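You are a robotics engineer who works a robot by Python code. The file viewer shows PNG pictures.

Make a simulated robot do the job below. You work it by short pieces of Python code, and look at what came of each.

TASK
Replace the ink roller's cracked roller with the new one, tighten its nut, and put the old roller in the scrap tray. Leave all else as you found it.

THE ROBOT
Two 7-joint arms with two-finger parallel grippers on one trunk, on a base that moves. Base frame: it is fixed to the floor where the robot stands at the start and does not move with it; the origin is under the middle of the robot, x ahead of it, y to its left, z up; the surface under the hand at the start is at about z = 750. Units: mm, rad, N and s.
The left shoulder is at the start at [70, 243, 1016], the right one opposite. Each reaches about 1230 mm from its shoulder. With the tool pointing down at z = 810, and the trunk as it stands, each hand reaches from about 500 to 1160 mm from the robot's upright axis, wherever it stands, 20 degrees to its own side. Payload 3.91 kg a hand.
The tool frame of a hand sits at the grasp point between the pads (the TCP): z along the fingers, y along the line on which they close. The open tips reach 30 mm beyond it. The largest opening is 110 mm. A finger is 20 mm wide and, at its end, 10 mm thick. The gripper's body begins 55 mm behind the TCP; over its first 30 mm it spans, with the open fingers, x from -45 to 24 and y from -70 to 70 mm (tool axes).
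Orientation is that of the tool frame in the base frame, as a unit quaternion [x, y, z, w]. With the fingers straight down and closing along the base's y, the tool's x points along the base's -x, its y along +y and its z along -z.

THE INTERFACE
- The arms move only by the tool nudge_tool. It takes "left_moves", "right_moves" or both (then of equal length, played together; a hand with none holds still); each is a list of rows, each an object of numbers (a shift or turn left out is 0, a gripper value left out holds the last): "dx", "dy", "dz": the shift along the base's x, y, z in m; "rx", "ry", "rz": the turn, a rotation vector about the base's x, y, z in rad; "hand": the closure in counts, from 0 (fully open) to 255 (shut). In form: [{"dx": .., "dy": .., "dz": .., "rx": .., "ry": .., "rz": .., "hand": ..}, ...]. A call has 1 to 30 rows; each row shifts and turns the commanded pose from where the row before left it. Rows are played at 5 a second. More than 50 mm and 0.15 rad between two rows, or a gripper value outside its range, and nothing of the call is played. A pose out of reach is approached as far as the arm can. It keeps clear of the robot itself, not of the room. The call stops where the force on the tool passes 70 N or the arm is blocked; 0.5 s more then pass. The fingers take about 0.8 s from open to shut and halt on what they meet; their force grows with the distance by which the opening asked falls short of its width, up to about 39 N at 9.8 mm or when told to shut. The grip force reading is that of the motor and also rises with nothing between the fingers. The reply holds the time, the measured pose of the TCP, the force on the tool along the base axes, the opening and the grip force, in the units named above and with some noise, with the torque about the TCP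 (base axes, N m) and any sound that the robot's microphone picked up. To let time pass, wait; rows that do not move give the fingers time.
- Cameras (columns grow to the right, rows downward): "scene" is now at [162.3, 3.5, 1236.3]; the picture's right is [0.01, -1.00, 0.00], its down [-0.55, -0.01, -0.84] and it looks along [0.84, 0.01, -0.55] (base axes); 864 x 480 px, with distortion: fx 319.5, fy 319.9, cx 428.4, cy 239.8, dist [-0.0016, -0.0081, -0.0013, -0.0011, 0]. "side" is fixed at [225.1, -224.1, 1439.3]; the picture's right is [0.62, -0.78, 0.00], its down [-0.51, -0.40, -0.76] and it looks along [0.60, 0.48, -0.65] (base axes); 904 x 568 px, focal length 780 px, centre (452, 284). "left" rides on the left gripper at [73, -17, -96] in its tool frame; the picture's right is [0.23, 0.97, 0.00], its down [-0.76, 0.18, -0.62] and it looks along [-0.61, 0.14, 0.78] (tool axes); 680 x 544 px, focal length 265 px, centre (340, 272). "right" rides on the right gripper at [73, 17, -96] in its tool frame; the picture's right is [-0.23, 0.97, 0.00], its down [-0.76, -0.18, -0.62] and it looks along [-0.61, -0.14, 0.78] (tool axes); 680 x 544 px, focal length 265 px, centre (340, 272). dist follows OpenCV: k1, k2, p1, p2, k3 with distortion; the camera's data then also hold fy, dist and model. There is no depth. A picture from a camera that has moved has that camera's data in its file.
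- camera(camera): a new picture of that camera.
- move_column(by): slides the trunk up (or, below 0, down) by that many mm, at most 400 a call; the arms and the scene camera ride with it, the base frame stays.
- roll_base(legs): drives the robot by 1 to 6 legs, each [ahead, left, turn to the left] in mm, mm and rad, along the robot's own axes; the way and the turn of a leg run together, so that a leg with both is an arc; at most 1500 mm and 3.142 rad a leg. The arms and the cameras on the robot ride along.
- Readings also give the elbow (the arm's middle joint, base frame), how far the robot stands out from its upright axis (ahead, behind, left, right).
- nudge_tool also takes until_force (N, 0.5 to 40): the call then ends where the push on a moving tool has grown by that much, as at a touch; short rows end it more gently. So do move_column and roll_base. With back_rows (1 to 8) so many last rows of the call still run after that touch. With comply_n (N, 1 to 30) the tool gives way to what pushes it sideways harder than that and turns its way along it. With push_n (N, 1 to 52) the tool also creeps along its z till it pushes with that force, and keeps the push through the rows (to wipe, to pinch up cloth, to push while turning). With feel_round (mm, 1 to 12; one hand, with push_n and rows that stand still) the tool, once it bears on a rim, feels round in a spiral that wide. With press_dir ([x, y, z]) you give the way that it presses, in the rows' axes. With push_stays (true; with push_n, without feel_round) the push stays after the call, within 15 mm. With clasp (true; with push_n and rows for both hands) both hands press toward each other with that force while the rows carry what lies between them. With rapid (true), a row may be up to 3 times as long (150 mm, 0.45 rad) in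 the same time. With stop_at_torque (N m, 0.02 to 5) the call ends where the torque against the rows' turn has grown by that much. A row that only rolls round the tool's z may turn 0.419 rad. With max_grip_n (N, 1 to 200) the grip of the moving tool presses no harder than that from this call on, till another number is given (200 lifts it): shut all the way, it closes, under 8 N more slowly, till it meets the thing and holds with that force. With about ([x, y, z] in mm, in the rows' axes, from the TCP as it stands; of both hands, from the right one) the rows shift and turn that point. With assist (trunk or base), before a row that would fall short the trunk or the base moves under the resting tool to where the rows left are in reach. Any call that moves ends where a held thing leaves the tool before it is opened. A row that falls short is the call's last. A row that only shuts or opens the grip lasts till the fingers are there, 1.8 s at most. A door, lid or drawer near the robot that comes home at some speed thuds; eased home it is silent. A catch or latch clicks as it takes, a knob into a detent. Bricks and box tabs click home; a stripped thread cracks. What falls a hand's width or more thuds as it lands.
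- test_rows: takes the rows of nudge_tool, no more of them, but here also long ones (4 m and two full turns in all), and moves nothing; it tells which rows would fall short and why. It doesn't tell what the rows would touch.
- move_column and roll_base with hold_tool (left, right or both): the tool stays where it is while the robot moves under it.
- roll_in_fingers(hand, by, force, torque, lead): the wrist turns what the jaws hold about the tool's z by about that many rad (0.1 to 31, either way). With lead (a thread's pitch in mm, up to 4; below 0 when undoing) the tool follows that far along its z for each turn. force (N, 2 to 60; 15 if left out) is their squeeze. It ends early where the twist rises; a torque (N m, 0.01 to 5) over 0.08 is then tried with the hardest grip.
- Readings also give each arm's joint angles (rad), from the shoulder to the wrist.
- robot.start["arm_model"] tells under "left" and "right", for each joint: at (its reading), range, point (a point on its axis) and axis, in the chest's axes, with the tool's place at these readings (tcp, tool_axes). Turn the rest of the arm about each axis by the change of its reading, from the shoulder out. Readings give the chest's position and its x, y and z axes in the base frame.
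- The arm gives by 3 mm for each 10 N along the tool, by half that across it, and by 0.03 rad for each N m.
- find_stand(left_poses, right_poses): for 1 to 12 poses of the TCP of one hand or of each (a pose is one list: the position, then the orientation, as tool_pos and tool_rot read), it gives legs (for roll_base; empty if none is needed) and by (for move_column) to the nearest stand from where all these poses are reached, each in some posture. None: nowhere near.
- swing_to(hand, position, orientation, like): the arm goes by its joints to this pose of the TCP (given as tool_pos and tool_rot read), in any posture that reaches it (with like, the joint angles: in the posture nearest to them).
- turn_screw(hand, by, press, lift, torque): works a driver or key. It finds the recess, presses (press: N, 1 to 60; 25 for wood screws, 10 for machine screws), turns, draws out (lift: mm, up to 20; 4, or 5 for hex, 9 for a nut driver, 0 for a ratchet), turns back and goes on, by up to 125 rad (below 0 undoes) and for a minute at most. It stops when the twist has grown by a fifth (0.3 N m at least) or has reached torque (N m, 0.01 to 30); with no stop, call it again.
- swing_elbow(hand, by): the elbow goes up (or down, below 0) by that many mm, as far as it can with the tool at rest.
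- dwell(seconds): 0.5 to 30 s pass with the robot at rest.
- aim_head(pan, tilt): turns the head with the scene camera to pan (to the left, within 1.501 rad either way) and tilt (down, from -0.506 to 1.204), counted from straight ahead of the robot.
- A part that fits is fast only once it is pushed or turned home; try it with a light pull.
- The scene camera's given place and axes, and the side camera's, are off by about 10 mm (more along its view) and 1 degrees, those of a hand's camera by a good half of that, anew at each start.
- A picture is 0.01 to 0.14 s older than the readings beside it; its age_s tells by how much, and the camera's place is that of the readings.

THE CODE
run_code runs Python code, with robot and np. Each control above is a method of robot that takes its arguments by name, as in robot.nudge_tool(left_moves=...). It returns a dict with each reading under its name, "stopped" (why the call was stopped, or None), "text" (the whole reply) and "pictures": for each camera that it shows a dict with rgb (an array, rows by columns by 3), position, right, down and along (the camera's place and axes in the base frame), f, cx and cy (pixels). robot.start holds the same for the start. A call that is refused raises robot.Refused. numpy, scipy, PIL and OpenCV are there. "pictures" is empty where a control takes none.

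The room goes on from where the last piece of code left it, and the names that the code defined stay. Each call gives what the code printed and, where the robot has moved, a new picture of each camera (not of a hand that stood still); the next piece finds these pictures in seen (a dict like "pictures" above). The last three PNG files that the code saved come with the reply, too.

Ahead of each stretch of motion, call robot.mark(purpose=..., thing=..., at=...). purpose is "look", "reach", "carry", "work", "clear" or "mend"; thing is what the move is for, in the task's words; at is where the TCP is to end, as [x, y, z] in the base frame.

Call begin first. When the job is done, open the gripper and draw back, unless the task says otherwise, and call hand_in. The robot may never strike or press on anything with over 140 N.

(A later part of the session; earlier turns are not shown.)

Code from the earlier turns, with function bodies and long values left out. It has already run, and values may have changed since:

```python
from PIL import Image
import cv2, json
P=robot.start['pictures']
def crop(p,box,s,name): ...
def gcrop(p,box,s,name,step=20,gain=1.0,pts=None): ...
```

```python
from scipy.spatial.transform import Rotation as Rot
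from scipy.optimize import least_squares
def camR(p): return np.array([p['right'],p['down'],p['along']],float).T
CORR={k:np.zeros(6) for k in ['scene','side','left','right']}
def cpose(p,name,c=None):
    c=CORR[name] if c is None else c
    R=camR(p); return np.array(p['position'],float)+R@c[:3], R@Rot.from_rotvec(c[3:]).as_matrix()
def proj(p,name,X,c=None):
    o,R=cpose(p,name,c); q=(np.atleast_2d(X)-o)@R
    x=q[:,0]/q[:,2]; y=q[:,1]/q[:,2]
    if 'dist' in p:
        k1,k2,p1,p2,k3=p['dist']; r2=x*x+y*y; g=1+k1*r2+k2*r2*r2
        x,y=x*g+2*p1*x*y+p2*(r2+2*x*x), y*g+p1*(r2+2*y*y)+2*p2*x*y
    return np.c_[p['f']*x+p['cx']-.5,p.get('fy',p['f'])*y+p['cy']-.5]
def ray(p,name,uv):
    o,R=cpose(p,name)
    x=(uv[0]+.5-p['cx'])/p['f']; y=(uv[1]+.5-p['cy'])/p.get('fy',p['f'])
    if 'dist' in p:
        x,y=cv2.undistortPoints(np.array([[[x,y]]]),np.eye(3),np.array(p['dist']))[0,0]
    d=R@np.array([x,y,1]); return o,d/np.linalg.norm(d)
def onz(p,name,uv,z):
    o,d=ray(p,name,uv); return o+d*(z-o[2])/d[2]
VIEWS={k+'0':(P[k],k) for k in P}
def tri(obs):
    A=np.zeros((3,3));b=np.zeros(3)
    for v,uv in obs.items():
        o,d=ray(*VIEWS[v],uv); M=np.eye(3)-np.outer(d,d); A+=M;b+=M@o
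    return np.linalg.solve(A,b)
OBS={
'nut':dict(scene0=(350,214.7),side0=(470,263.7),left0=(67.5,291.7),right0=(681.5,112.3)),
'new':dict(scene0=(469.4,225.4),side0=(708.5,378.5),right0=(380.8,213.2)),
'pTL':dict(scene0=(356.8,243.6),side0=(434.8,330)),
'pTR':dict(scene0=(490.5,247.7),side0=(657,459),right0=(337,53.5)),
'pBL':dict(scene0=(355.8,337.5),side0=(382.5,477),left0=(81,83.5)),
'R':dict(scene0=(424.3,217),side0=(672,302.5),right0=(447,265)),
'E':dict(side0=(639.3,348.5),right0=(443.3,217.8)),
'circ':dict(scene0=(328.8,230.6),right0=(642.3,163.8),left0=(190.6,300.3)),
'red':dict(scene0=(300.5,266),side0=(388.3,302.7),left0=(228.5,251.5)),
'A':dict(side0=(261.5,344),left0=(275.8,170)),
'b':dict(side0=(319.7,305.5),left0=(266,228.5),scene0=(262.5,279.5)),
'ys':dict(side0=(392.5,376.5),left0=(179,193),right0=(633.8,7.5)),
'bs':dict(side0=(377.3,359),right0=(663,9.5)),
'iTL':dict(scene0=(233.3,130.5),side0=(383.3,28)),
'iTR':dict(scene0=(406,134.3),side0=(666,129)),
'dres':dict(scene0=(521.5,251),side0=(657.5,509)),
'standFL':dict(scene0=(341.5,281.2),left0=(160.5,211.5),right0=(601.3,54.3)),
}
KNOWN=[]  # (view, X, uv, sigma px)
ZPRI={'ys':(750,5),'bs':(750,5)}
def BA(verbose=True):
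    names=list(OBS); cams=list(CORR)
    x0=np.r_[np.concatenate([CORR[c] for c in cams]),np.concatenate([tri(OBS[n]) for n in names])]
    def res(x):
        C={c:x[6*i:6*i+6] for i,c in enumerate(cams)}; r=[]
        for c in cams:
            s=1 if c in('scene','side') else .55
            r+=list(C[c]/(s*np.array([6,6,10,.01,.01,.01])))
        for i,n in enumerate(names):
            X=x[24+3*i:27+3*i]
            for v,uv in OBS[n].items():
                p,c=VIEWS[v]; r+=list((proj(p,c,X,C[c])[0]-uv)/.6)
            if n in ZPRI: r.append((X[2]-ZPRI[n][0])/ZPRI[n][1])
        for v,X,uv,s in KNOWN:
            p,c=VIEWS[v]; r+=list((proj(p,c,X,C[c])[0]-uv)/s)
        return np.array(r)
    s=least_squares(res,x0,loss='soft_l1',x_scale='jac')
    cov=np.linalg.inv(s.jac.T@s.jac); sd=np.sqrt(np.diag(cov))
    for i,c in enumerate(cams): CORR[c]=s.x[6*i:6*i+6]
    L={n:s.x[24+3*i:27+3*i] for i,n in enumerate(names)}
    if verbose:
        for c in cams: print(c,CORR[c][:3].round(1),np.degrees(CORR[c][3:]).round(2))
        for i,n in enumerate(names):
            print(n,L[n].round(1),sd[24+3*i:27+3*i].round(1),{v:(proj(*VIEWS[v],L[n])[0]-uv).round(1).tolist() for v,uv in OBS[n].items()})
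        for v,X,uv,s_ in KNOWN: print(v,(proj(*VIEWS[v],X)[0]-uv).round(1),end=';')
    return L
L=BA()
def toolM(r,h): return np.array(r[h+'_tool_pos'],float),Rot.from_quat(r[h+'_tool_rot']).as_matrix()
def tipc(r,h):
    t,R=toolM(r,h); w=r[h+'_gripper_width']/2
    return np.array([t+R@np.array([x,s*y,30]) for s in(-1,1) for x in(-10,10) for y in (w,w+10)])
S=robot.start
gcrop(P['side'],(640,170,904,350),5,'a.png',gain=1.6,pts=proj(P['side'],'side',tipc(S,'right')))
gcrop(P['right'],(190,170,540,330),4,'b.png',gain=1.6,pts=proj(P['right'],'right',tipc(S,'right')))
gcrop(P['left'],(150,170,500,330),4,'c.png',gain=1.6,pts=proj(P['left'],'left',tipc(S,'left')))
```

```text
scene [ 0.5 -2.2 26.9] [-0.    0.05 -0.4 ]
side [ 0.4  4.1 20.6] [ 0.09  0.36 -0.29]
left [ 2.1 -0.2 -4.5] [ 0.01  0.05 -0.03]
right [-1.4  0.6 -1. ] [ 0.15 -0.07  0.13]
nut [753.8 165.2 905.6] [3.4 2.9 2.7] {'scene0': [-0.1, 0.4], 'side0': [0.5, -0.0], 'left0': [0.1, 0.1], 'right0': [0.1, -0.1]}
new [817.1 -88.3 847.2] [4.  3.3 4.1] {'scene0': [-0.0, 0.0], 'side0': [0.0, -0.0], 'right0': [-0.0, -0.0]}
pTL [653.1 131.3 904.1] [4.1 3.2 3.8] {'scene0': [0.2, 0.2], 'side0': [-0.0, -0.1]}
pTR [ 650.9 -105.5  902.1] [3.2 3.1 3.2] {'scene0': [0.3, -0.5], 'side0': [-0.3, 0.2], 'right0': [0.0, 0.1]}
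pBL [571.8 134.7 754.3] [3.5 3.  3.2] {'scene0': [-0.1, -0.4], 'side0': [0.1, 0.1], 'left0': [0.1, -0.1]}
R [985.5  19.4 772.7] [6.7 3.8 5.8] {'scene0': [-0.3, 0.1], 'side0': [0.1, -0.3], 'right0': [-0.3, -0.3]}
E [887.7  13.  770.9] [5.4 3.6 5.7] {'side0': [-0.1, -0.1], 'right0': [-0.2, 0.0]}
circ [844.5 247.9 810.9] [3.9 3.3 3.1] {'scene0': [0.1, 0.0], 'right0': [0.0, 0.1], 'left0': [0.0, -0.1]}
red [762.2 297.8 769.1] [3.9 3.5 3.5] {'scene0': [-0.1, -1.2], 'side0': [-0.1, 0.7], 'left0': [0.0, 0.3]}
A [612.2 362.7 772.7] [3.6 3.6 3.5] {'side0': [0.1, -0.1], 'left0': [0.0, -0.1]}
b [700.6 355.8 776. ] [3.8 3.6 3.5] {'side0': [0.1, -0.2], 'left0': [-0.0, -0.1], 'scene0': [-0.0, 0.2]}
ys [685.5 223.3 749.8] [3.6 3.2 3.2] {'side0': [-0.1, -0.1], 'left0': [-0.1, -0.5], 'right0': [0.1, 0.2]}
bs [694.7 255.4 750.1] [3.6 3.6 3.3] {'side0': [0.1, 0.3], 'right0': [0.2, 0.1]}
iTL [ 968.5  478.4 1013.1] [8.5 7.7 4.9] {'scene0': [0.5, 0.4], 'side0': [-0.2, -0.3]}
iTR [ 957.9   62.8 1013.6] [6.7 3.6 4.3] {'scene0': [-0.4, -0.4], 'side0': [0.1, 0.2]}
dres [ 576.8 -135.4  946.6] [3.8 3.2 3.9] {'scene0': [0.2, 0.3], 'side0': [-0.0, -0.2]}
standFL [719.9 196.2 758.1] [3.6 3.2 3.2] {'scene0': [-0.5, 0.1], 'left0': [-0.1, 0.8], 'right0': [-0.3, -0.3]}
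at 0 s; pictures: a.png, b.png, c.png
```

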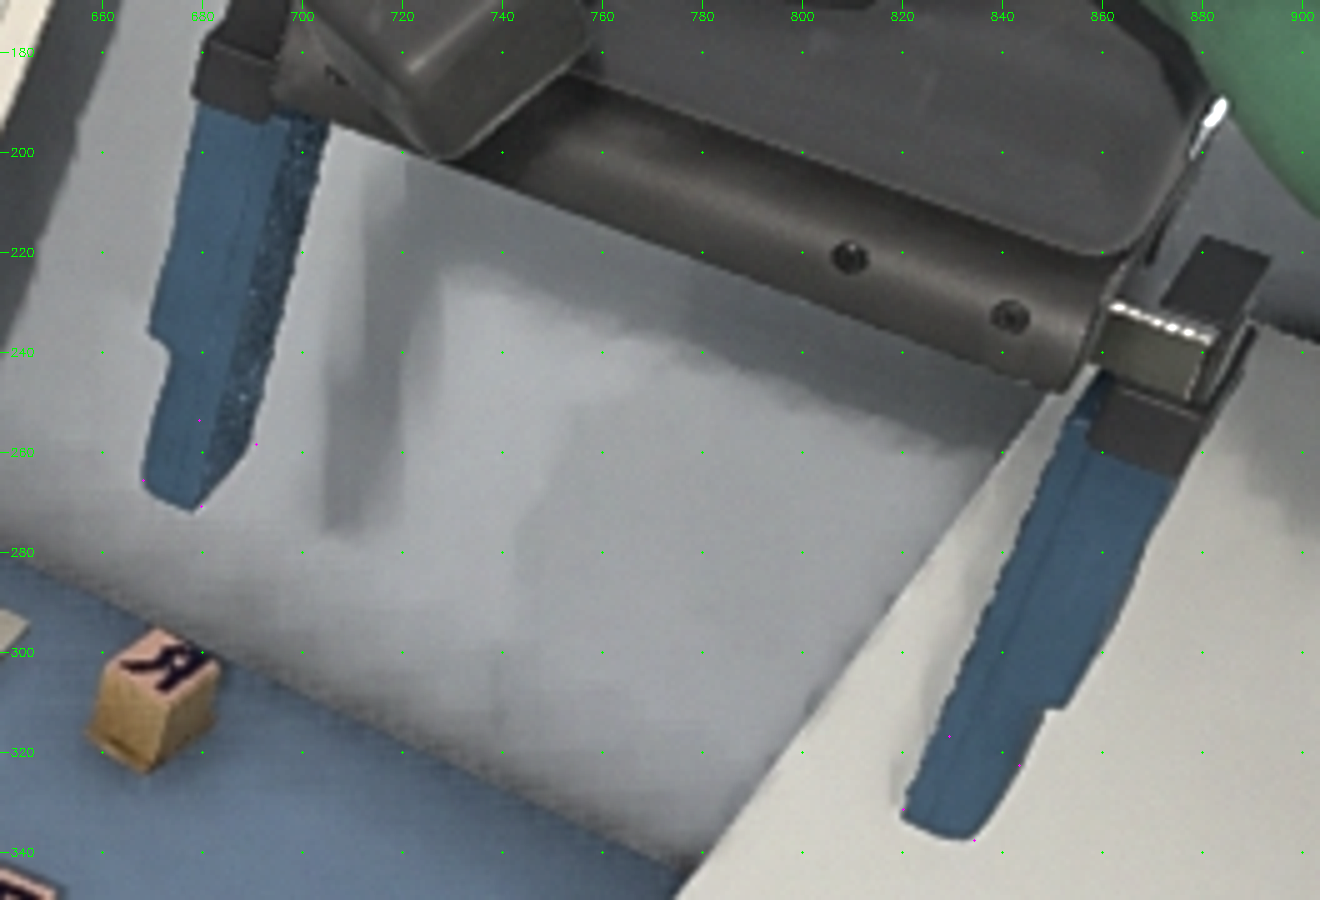

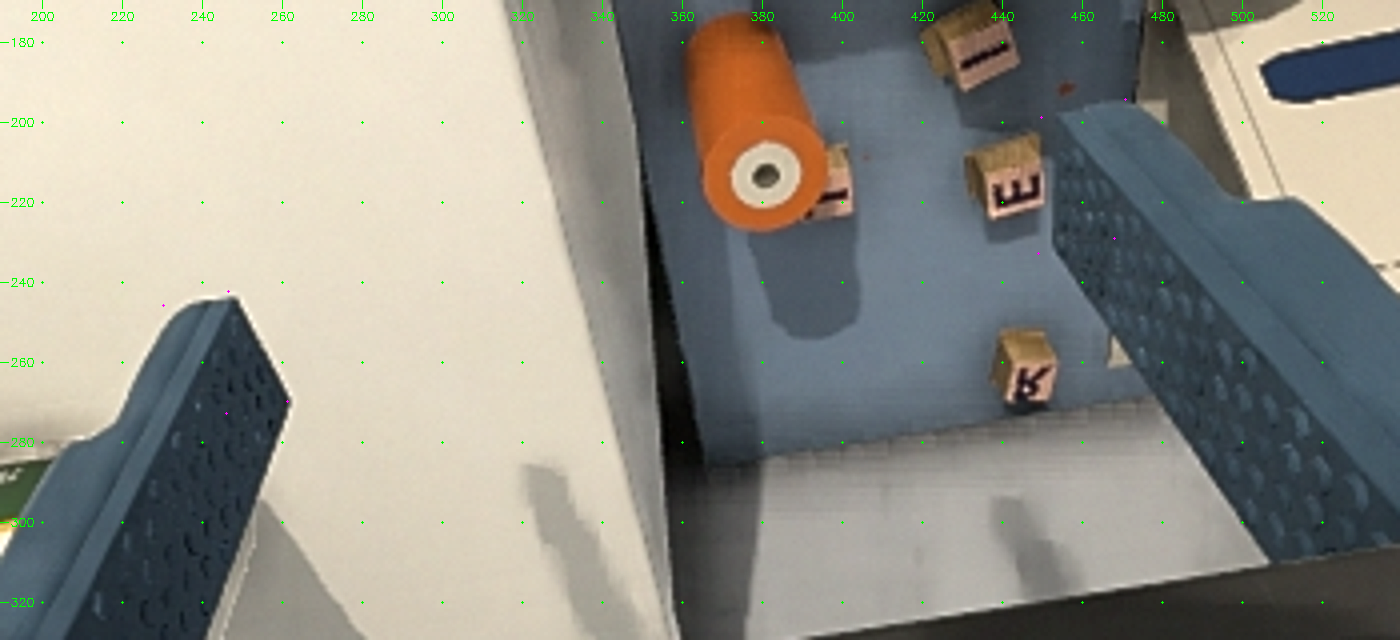

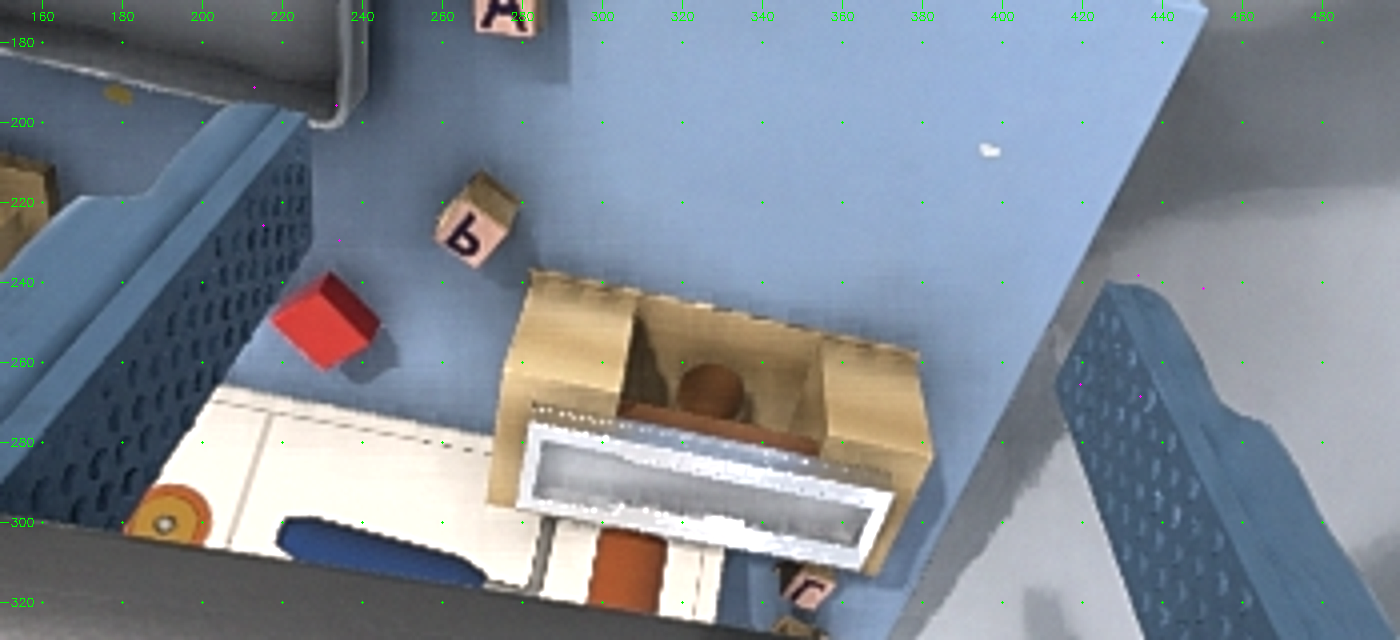

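```python
def tp(r,h,v):
    t,R=toolM(r,h); return t+R@np.array(v,float)
KNOWN=[]
for v,uv in [((9.3,-55,30),(248,243.5)),((-9.3,-55,30),(262,270)),((9.3,55,30),(453,199)),((-9.3,55,30),(452.5,231))]: KNOWN.append(('right0',tp(S,'right',v),uv,1.))
for v,uv in [((9.3,-55,30),(226,198.5)),((-9.3,-55,30),(227,230)),((9.3,55,30),(426,240)),((-9.3,55,30),(413.3,265))]: KNOWN.append(('left0',tp(S,'left',v),uv,1.))
for v,uv in [((9.3,55,30),(678.3,271.7)),((-9.3,55,30),(689.5,259)),((9.3,-55,30),(820,333))]: KNOWN.append(('side0',tp(S,'right',v),uv,1.))
L=BA()
gcrop(P['side'],(60,90,220,230),6,'a.png',gain=1.6,pts=proj(P['side'],'side',tipc(S,'left')))
gcrop(P['scene'],(20,150,200,240),6,'b.png',gain=1.6,pts=proj(P['scene'],'scene',tipc(S,'left')))
gcrop(P['scene'],(440,110,570,180),8,'c.png',gain=1.6,pts=proj(P['scene'],'scene',tipc(S,'right')))
```

```text
scene [-0.2 -3.6 23.3] [-0.15  0.09 -0.45]
side [ 1.4  1.6 17.4] [-0.06  0.26 -0.25]
left [ 6.3 -1.  -5. ] [-0.13  0.   -0.08]
right [-3.   0.8  0.4] [0.25 0.1  0.32]
nut [755.3 166.5 904.2] [1.1 1.1 1.4] {'scene0': [0.1, 0.6], 'side0': [0.7, 0.3], 'left0': [0.1, 0.1], 'right0': [0.3, 0.0]}
new [817.1 -88.7 847.2] [2.2 0.9 2.6] {'scene0': [0.1, -0.1], 'side0': [-0.0, 0.1], 'right0': [0.0, 0.0]}
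pTL [654.  132.7 903.2] [2.7 2.  3.1] {'scene0': [0.2, 0.2], 'side0': [-0.1, -0.1]}
pTR [ 651.3 -106.   902. ] [0.8 0.6 1.4] {'scene0': [0.3, -0.6], 'side0': [-0.2, 0.2], 'right0': [0.1, 0.1]}
pBL [571.7 136.2 752. ] [1.4 1.3 2. ] {'scene0': [-0.2, -0.3], 'side0': [-0.0, 0.2], 'left0': [-0.0, 0.0]}
R [986.6  19.6 771.2] [5.5 2.  5.1] {'scene0': [-0.3, 0.1], 'side0': [0.1, -0.2], 'right0': [-0.2, -0.3]}
E [888.6  13.2 769.5] [4.2 1.9 5. ] {'side0': [-0.1, -0.0], 'right0': [-0.1, 0.0]}
circ [846.5 250.2 809. ] [1.9 1.3 2.1] {'scene0': [0.0, -0.0], 'right0': [0.0, 0.1], 'left0': [0.0, -0.2]}
red [763.5 300.5 766.7] [2.  1.3 2.6] {'scene0': [-0.2, -1.2], 'side0': [-0.0, 0.6], 'left0': [0.0, 0.2]}
A [612.3 366.  770.4] [1.5 1.1 2.6] {'side0': [0.0, -0.0], 'left0': [0.0, -0.0]}
b [701.5 359.  773.6] [1.9 1.3 2.6] {'side0': [0.1, -0.2], 'left0': [-0.0, -0.1], 'scene0': [-0.1, 0.3]}
ys [686.2 225.5 747.5] [1.5 1.2 2.1] {'side0': [-0.2, -0.3], 'left0': [-0.1, -0.4], 'right0': [-0.0, 0.2]}
bs [695.5 257.8 748. ] [1.7 1.9 2.5] {'side0': [0.1, 0.1], 'right0': [0.1, 0.0]}
iTL [ 970.7  481.8 1012.2] [7.8 7.  4.6] {'scene0': [0.6, 0.4], 'side0': [-0.2, -0.3]}
iTR [ 959.7   63.4 1013.3] [5.3 2.  3.2] {'scene0': [-0.3, -0.3], 'side0': [0.1, 0.2]}
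dres [ 577.1 -136.   946.8] [2.1 0.8 2.8] {'scene0': [0.1, 0.2], 'side0': [-0.0, -0.1]}
standFL [720.9 198.1 755.9] [1.6 1.3 2.1] {'scene0': [-0.6, 0.1], 'left0': [-0.1, 0.8], 'right0': [-0.3, -0.3]}
right0 [0.1 0. ];right0 [-0.2 -0.7];right0 [0.1 0.3];right0 [-0.4  0.3];left0 [ 0.  -0.4];left0 [ 0.2 -0.7];left0 [0.2 0.2];left0 [-0.1  0.5];side0 [ 0.9 -0.4];side0 [0.1 0.8];side0 [-1.1 -1.1];
at 0 s; pictures: a.png, b.png, c.png
```

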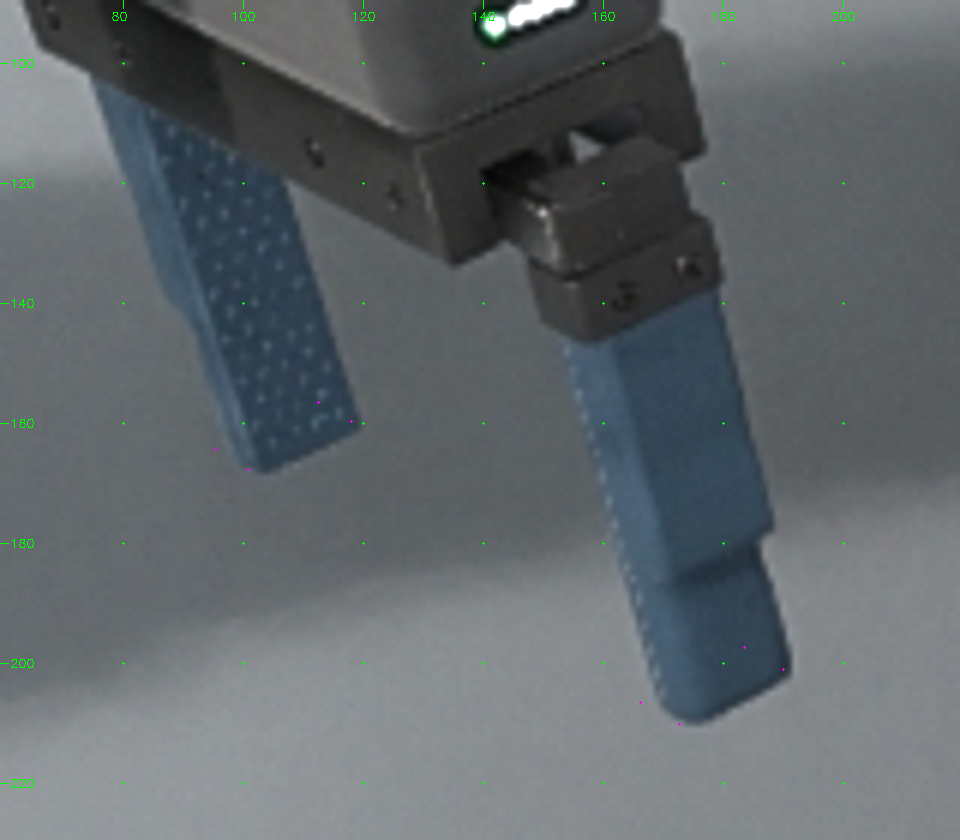

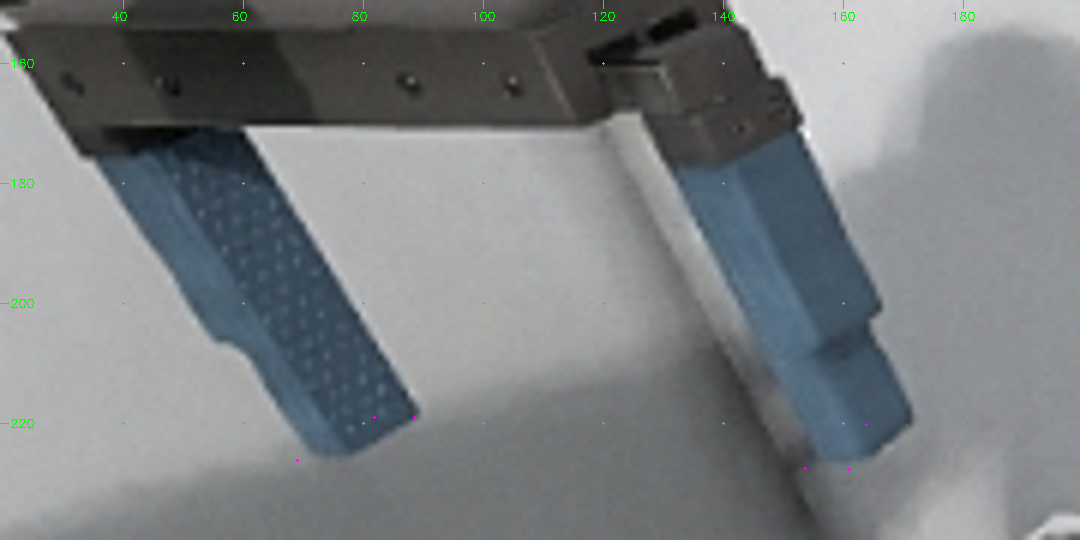

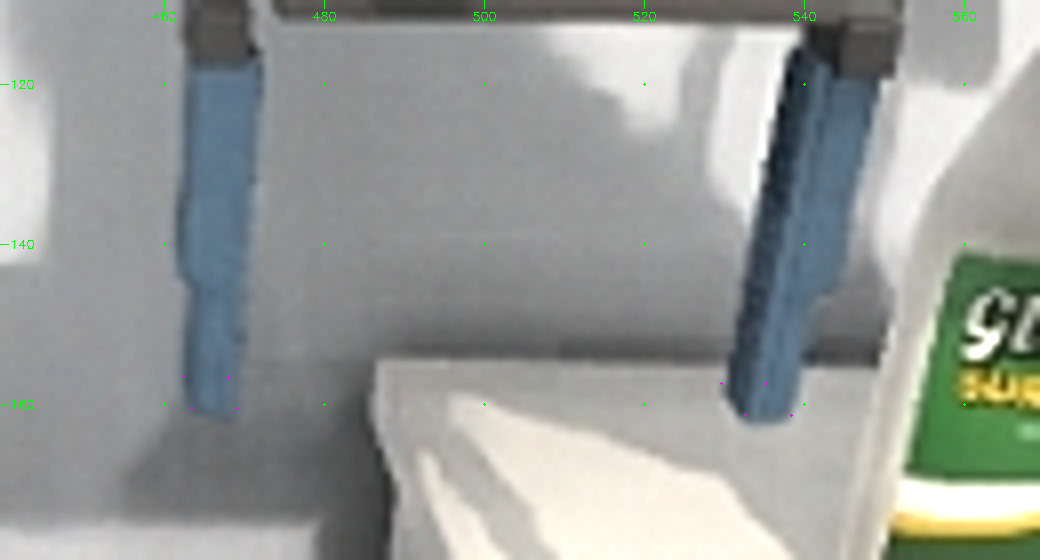

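```python
for v,uv in [((9.3,55,30),(103.5,168.5)),((-9.3,55,30),(119.7,161))]: KNOWN.append(('side0',tp(S,'left',v),uv,1.2))
for v,uv in [((9.3,55,30),(77,225.6)),((-9.3,55,30),(89.6,218.6)),((9.3,-55,30),(154.6,226.3))]: KNOWN.append(('scene0',tp(S,'left',v),uv,1.))
for v,uv in [((9.3,55,30),(469.3,161.6)),((9.3,-55,30),(532.6,162.2))]: KNOWN.append(('scene0',tp(S,'right',v),uv,1.))
L=BA()
print()
sd_=P['side']
def size(p,name,X,px):
    o,R=cpose(p,name); return px*((X-o)@R[:,2])/p['f']
print('nut dia',size(sd_,'side',L['nut'],27.7),'old dia',size(sd_,'side',L['nut']-[0,0,20],36.3),'new',size(sd_,'side',L['new'],41), size(P['right'],'right',L['new'],31))
for n,o in dict(trayFL=dict(scene0=(256.5,322),side0=(270,377),left0=(235,135)),trayFR=dict(scene0=(337,326.5),side0=(360,442),left0=(101,100)),trayBL=dict(scene0=(278,291),side0=(325,336),left0=(235,202)),trayBR=dict(scene0=(348,293),left0=(120,175)),
   hend=dict(side0=(617,393),right0=(430,143)),hstart=dict(side0=(525,345),right0=(539,118),left0=(37,245))).items(): print(n,tri(o).round(1))
print('dresser edge',[onz(sd_,'side',uv,947).round(0) for uv in[(657.5,509),(778,345),(845,255)]],onz(P['scene'],'scene',(487,155),947).round())
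print('sign bottom',[onz(sd_,'side',uv,749).round(0) for uv in[(365,264),(450,311)]],onz(P['right'],'right',(478,161),749).round())
print('paint base',[onz(P['right'],'right',uv,750).round(0) for uv in[(344,90),(546,36)]])
print('stand',[onz(P['right'],'right',uv,756).round(0) for uv in[(418,99),(419,155),(601,54)]])
print('letters',[onz(P['right'],'right',uv,771).round(0) for uv in[(436,183),(396,218)]])
print('bottle',onz(P['scene'],'scene',(572,188),947).round())
print('table',[onz(P['scene'],'scene',uv,749).round(0) for uv in[(106,333),(499,353),(478,219)]])
```

```text
scene [-0.6 -2.5 22.1] [-0.02  0.1  -0.55]
side [ 2.   2.1 16. ] [-0.    0.17 -0.26]
left [ 6.4 -0.8 -5.1] [-0.07 -0.01 -0.08]
right [-3.3  1.   0.4] [0.33 0.2  0.32]
nut [754.8 166.9 904.6] [1.  0.9 1.2] {'scene0': [0.1, 0.6], 'side0': [0.7, 0.4], 'left0': [0.1, 0.2], 'right0': [0.4, 0.0]}
new [816.3 -88.5 848.3] [2.1 0.8 2.4] {'scene0': [0.1, 0.1], 'side0': [-0.1, -0.0], 'right0': [-0.0, 0.1]}
pTL [653.7 133.1 903.4] [2.5 1.7 2.7] {'scene0': [0.2, 0.2], 'side0': [-0.0, -0.1]}
pTR [ 651.1 -106.   902.2] [0.8 0.5 1.3] {'scene0': [0.3, -0.4], 'side0': [-0.2, 0.2], 'right0': [0.0, 0.1]}
pBL [571.2 136.5 752.5] [1.2 0.9 1.7] {'scene0': [-0.3, -0.4], 'side0': [0.1, 0.2], 'left0': [0.0, -0.1]}
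R [984.2  19.6 773.7] [5.1 1.8 4.6] {'scene0': [-0.2, 0.1], 'side0': [0.1, -0.2], 'right0': [-0.2, -0.3]}
E [887.2  13.4 771.2] [4.1 1.8 4.8] {'side0': [-0.0, -0.0], 'right0': [-0.1, 0.0]}
circ [845.6 250.5 809.7] [1.7 1.2 1.8] {'scene0': [0.0, 0.0], 'right0': [0.0, 0.0], 'left0': [-0.0, -0.0]}
red [762.4 300.8 767.8] [1.8 1.1 2.2] {'scene0': [-0.3, -1.3], 'side0': [-0.0, 0.8], 'left0': [0.0, 0.2]}
A [611.3 366.2 771.6] [1.3 1.  1.8] {'side0': [0.1, -0.1], 'left0': [0.1, -0.2]}
b [700.4 359.2 774.7] [1.6 1.1 1.9] {'side0': [0.2, -0.1], 'left0': [-0.0, -0.1], 'scene0': [-0.3, 0.1]}
ys [685.4 225.9 748.4] [1.4 1.  1.7] {'side0': [-0.1, -0.2], 'left0': [-0.1, -0.4], 'right0': [-0.0, 0.2]}
bs [694.7 258.3 748.7] [1.6 1.7 2.3] {'side0': [0.1, 0.2], 'right0': [0.1, 0.1]}
iTL [ 971.6  484.1 1012.6] [6.8 5.9 3.8] {'scene0': [0.5, 0.4], 'side0': [-0.2, -0.3]}
iTR [ 959.3   63.8 1014.2] [4.8 1.8 2.8] {'scene0': [-0.2, -0.2], 'side0': [0.0, 0.1]}
dres [ 576.8 -136.1  947. ] [1.9 0.7 2.4] {'scene0': [0.2, 0.3], 'side0': [-0.0, -0.2]}
standFL [720.1 198.5 756.7] [1.5 1.1 1.8] {'scene0': [-0.7, 0.0], 'left0': [-0.1, 0.8], 'right0': [-0.3, -0.3]}
right0 [ 0.2 -0.1];right0 [-0.1 -0.7];right0 [0.  0.3];right0 [-0.5  0.3];left0 [ 0.1 -0.3];left0 [ 0.2 -0.6];left0 [0.  0.3];left0 [-0.2  0.5];side0 [ 1.  -0.1];side0 [0.1 1.2];side0 [-1.3 -1. ];side0 [-0.5 -0.5];side0 [-0.7 -0.4];scene0 [ 0.5 -0.1];scene0 [-0.4  0.2];scene0 [0.4 0.6];scene0 [-0.  -0.8];scene0 [-0.  -0.5];
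nut dia 29.51994076184154 old dia 39.28741110884866 new 41.19050968693703 39.70203289149666
trayFL [580.2 315.5 776.1]
trayFR [576.9 170.2 775.3]
trayBL [667.3 314.  773.9]
trayBR [663.5 167.6 775. ]
hend [748.5 -23.4 840.3]
hstart [749.4  88.2 840.5]
dresser edge [array([ 577., -136.,  947.]), array([ 793., -141.,  947.]), array([ 959., -146.,  947.])] [1017. -146.  947.]
sign bottom [array([818., 396., 749.]), array([817., 244., 749.])] [817.  70. 749.]
paint base [array([ 685., -105.,  750.]), array([688., 135., 750.])]
stand [array([716., -15., 756.]), array([785., -17., 756.]), array([720., 199., 756.])]
letters [array([826.,   3., 771.]), array([870., -61., 771.])]
bottle [ 812. -298.  947.]
table [array([571., 603., 749.]), array([ 544., -123.,  749.]), array([1021., -142.,  749.])]
at 0 s; pictures: none, as the robot has not moved
```

```python
print('left wall',[onz(P['left'],'left',uv,0).round(0) for uv in[(522,2),(485,80),(448,160)]])
R0=Rot.from_quat([0,1,0,0])
def ori(yaw=0,lean=0):   # yaw about z, then lean of the hand's back toward +y
    return Rot.from_rotvec([-lean,0,0])*Rot.from_rotvec([0,0,yaw])*R0
def cnt(w): return float(np.clip(round(255*(1-w/110)),0,255))
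from scipy.interpolate import CubicSpline, PchipInterpolator
def mkrows(p0,r0,wps,v=35.,w=.125,w0=None,nmin=2):
    """wps: list of (pos, Rot or None, opening or None); smooth path, eased ends"""
    ps=[np.array(p0,float)];rs=[r0];ws=[w0]
    for p,r,o in wps: ps.append(np.array(p,float)); rs.append(rs[-1] if r is None else r); ws.append(ws[-1] if o is None else o)
    d=[max(np.linalg.norm(ps[i+1]-ps[i])/v,(rs[i+1]*rs[i].inv()).magnitude()/w,1e-3) for i in range(len(wps))]
    T=np.r_[0,np.cumsum(d)]; f=PchipInterpolator(T,np.array(ps))
    n=max(nmin,int(np.ceil(T[-1]))+2)
    while True:
        sp=np.minimum(1,np.minimum(np.arange(1,n+1),np.arange(n,0,-1))/2.6); s=np.r_[0,np.cumsum(sp)]/sp.sum()*T[-1]
        pp=f(np.minimum(s,T[-1])); rr=[];oo=[]
        for t in s:
            i=min(np.searchsorted(T,t,side='right')-1,len(d)-1); a=min(1,(t-T[i])/d[i])
            rr.append(Rot.from_rotvec(a*(rs[i+1]*rs[i].inv()).as_rotvec())*rs[i]); oo.append(None if ws[i] is None else ws[i]+a*(ws[i+1]-ws[i]))
        rows=[];ok=True
        for k in range(n):
            dp=(pp[k+1]-pp[k])/1000; dr=(rr[k+1]*rr[k].inv()).as_rotvec()
            ok&=np.linalg.norm(dp)<.049 and np.linalg.norm(dr)<.148
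            row=dict(zip(['dx','dy','dz','rx','ry','rz'],map(float,np.r_[dp,dr])))
            if oo[k+1] is not None: row['hand']=cnt(oo[k+1])
            rows.append(row)
        if ok: return rows
        n+=1
LAST=robot.start
def pose(h): return np.array(LAST[h+'_tool_pos'],float),Rot.from_quat(LAST[h+'_tool_rot'])
def show(r,h):
    global LAST; LAST=r
    print('t',r['t'],'stopped',r['stopped'],{k[len(h)+1:]:r[k] for k in r if k.startswith(h+'_')}, 'toolz',Rot.from_quat(r[h+'_tool_rot']).as_matrix()[:,2].round(4),{k:r[k] for k in r if 'sound' in k})
def longrows(p0,r0,wps):
    rows=[]
    for p,r in wps:
        rows.append(dict(zip(['dx','dy','dz','rx','ry','rz'],map(float,np.r_[(np.array(p)-p0)/1000,(r*r0.inv()).as_rotvec()])))); p0,r0=np.array(p),r
    return rows
print(robot.test_rows(right_moves=longrows(*pose('right'),[((755,167,960),ori(-1.2)),((755,167,922),ori(-1.2)),((755,167,922),ori(.4)),((755,167,980),ori(0)),((620,-250,1065),ori(0))]))['text'])
h=np.pi/2;q=np.pi/4
print(robot.test_rows(left_moves=longrows(*pose('left'),[((755,240,930),ori(-h,q)),((755,177,870),ori(-h,q)),((755,177,1000),ori(-h,q)),((690,260,980),ori(0,q)),((622,275,880),ori(h,q)),((622,275,785),ori(h,q)),((622,275,1000),ori(h,q)),((816,-80,980),ori(h,.5)),((816,-80,840),ori(h,.5)),((816,-80,1010),ori(h,.5)),((755,175,1010),ori(h,.5))]))['text'])
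```

```text
left wall [array([226., 922.,   0.]), array([421., 921.,   0.]), array([692., 922.,   0.])]
every row is in reach
every row is in reach
at 0 s; pictures: scene, side
```

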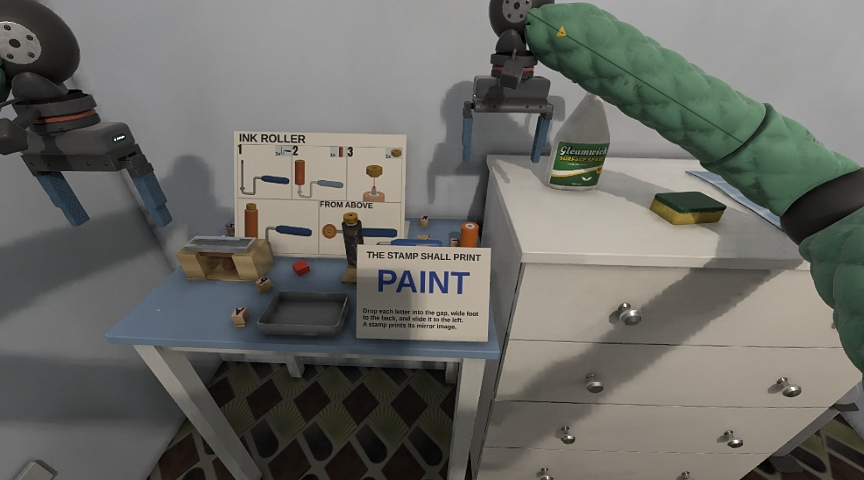

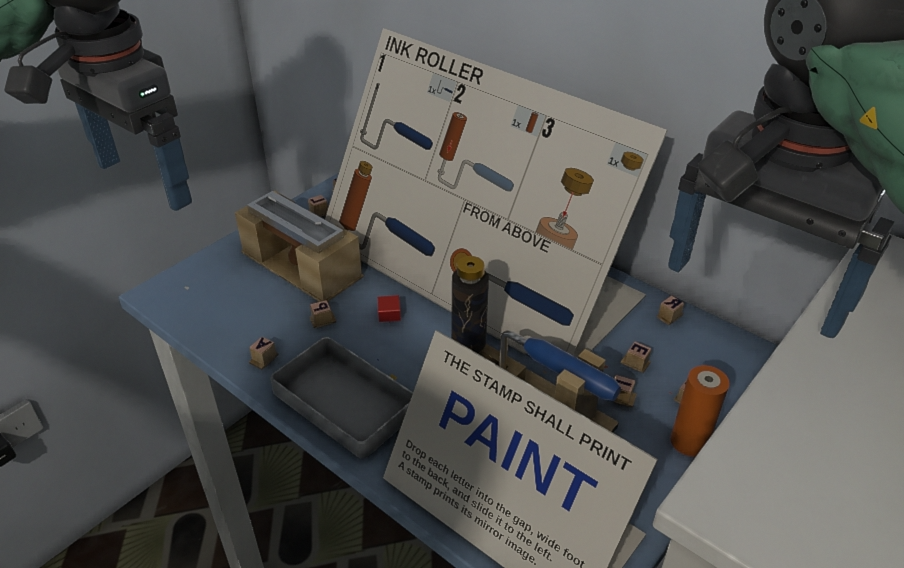

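```python
robot.mark(purpose='reach',thing="ink roller's nut",at=[755,167,922])
rows=mkrows(*pose('right'),[((742,40,1035),ori(-.25),80),((752,152,978),ori(-.45),56)],w0=110,v=40)
print(len(rows))
r=robot.nudge_tool(right_moves=rows); show(r,'right')
print(r['text'])
```

```text
10
t 3.3 stopped None {'tool_pos': [750.0, 150.6, 979.6], 'tool_rot': [0.222, 0.975, -0.001, -0.001], 'ft_force': [-0.9, 0.4, 0.5], 'wrist_torque': [0.04, 0.02, 0.03], 'gripper_width': 55.9, 'grip_force': 0.0, 'joint angles': [1.759, 0.23, -1.508, 1.566, -1.393, 1.67, -1.34], 'elbow': [596.7, -326.6, 1114.5]} toolz [-0.0024 -0.0015 -1.    ] {}
t: 3.3
left_tool_pos: [559.1, 433.4, 1026.7]
left_tool_rot: [0.0, 1.0, -0.001, -0.002]
left_ft_force: [0.4, -0.6, 0.2]
left_wrist_torque: [0.02, 0.02, 0.02]
left_gripper_width: 109.9
left_grip_force: 0.0
left_joint angles: [1.347, 1.299, -0.855, 2.164, 1.808, -2.014, 0.897]
left_elbow: [241.9, 756.2, 1001.8]
right_tool_pos: [750.0, 150.6, 979.6]
right_tool_rot: [0.222, 0.975, -0.001, -0.001]
right_ft_force: [-0.9, 0.4, 0.5]
right_wrist_torque: [0.04, 0.02, 0.03]
right_gripper_width: 55.9
right_grip_force: 0.0
right_joint angles: [1.759, 0.23, -1.508, 1.566, -1.393, 1.67, -1.34]
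right_elbow: [596.7, -326.6, 1114.5]
right joints allow a turn about the tool's z of: [4.887, -1.571]
trunk travel left (down, up): [-461.0, 479.0]
robot x, y, heading: [-2.9, 1.8, -0.001]
stands out: [801.0, 270.0, 853.0, 400.0]
chest position: [8.8, 3.8, 1015.1]
chest axes: [[1.0, 0.0, -0.0089], [-0.0001, 1.0, -0.004], [0.0089, 0.004, 1.0]]
head pan, tilt: [0.009, 0.574]
at 3 s; pictures: scene, right, side
```

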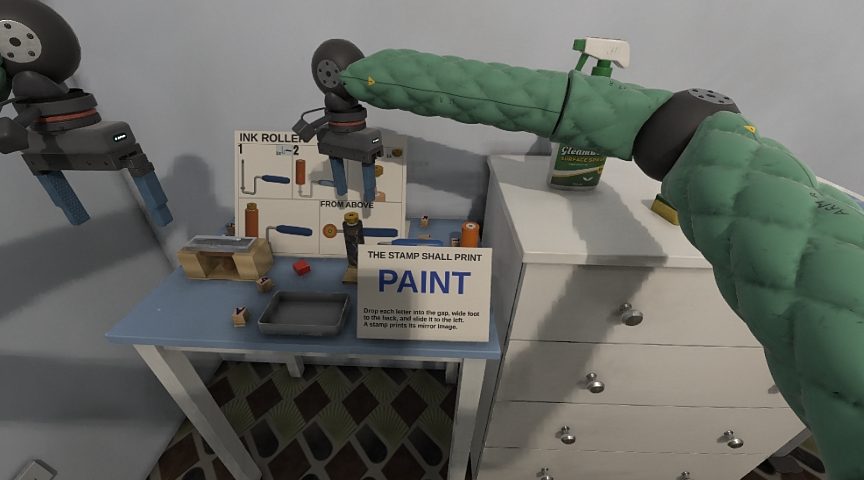

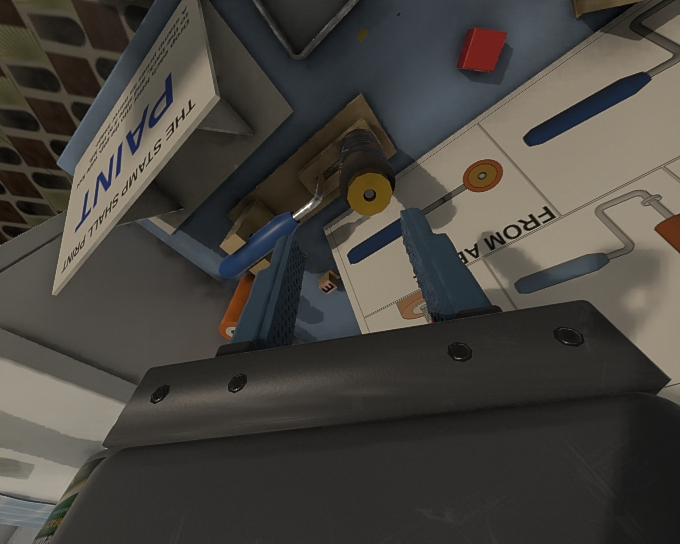

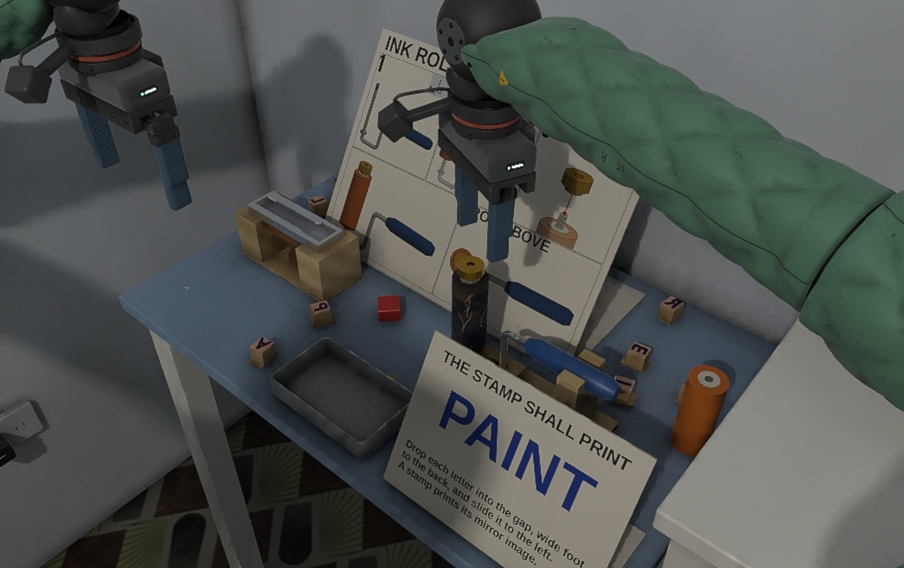

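```python
def snap(name,h='right',quiet=False):
    global LAST
    r=robot.camera(camera=name); 
    if h+'_tool_pos' in r: LAST=r
    p=r['pictures'][name]
    if not quiet: print(name,p['position'],r.get(h+'_tool_pos'),r.get(h+'_tool_rot'))
    return p,r
p1,r1=snap('right'); print(r1.keys()); print(seen['right']['position'])
VIEWS['right1']=(p1,'right')
pts=proj(p1,'right',np.array(list(L.values())))
gcrop(p1,(270,130,440,270),8,'a.png',step=10,gain=1.7,pts=np.r_[pts,proj(p1,'right',tipc(LAST,'right'))])
gcrop(p1,(180,0,520,200),4,'b.png',step=20,gain=1.7,pts=pts)
gcrop(p1,(30,200,370,350),4,'c.png',step=20,gain=1.7,pts=pts)
```

```text
right [ 690.8  197.4 1075.2] None None
dict_keys(['stopped', 'text', 'taken', 'pictures'])
[ 690.8  197.4 1075.2]
at 3 s; pictures: a.png, b.png, c.png
```

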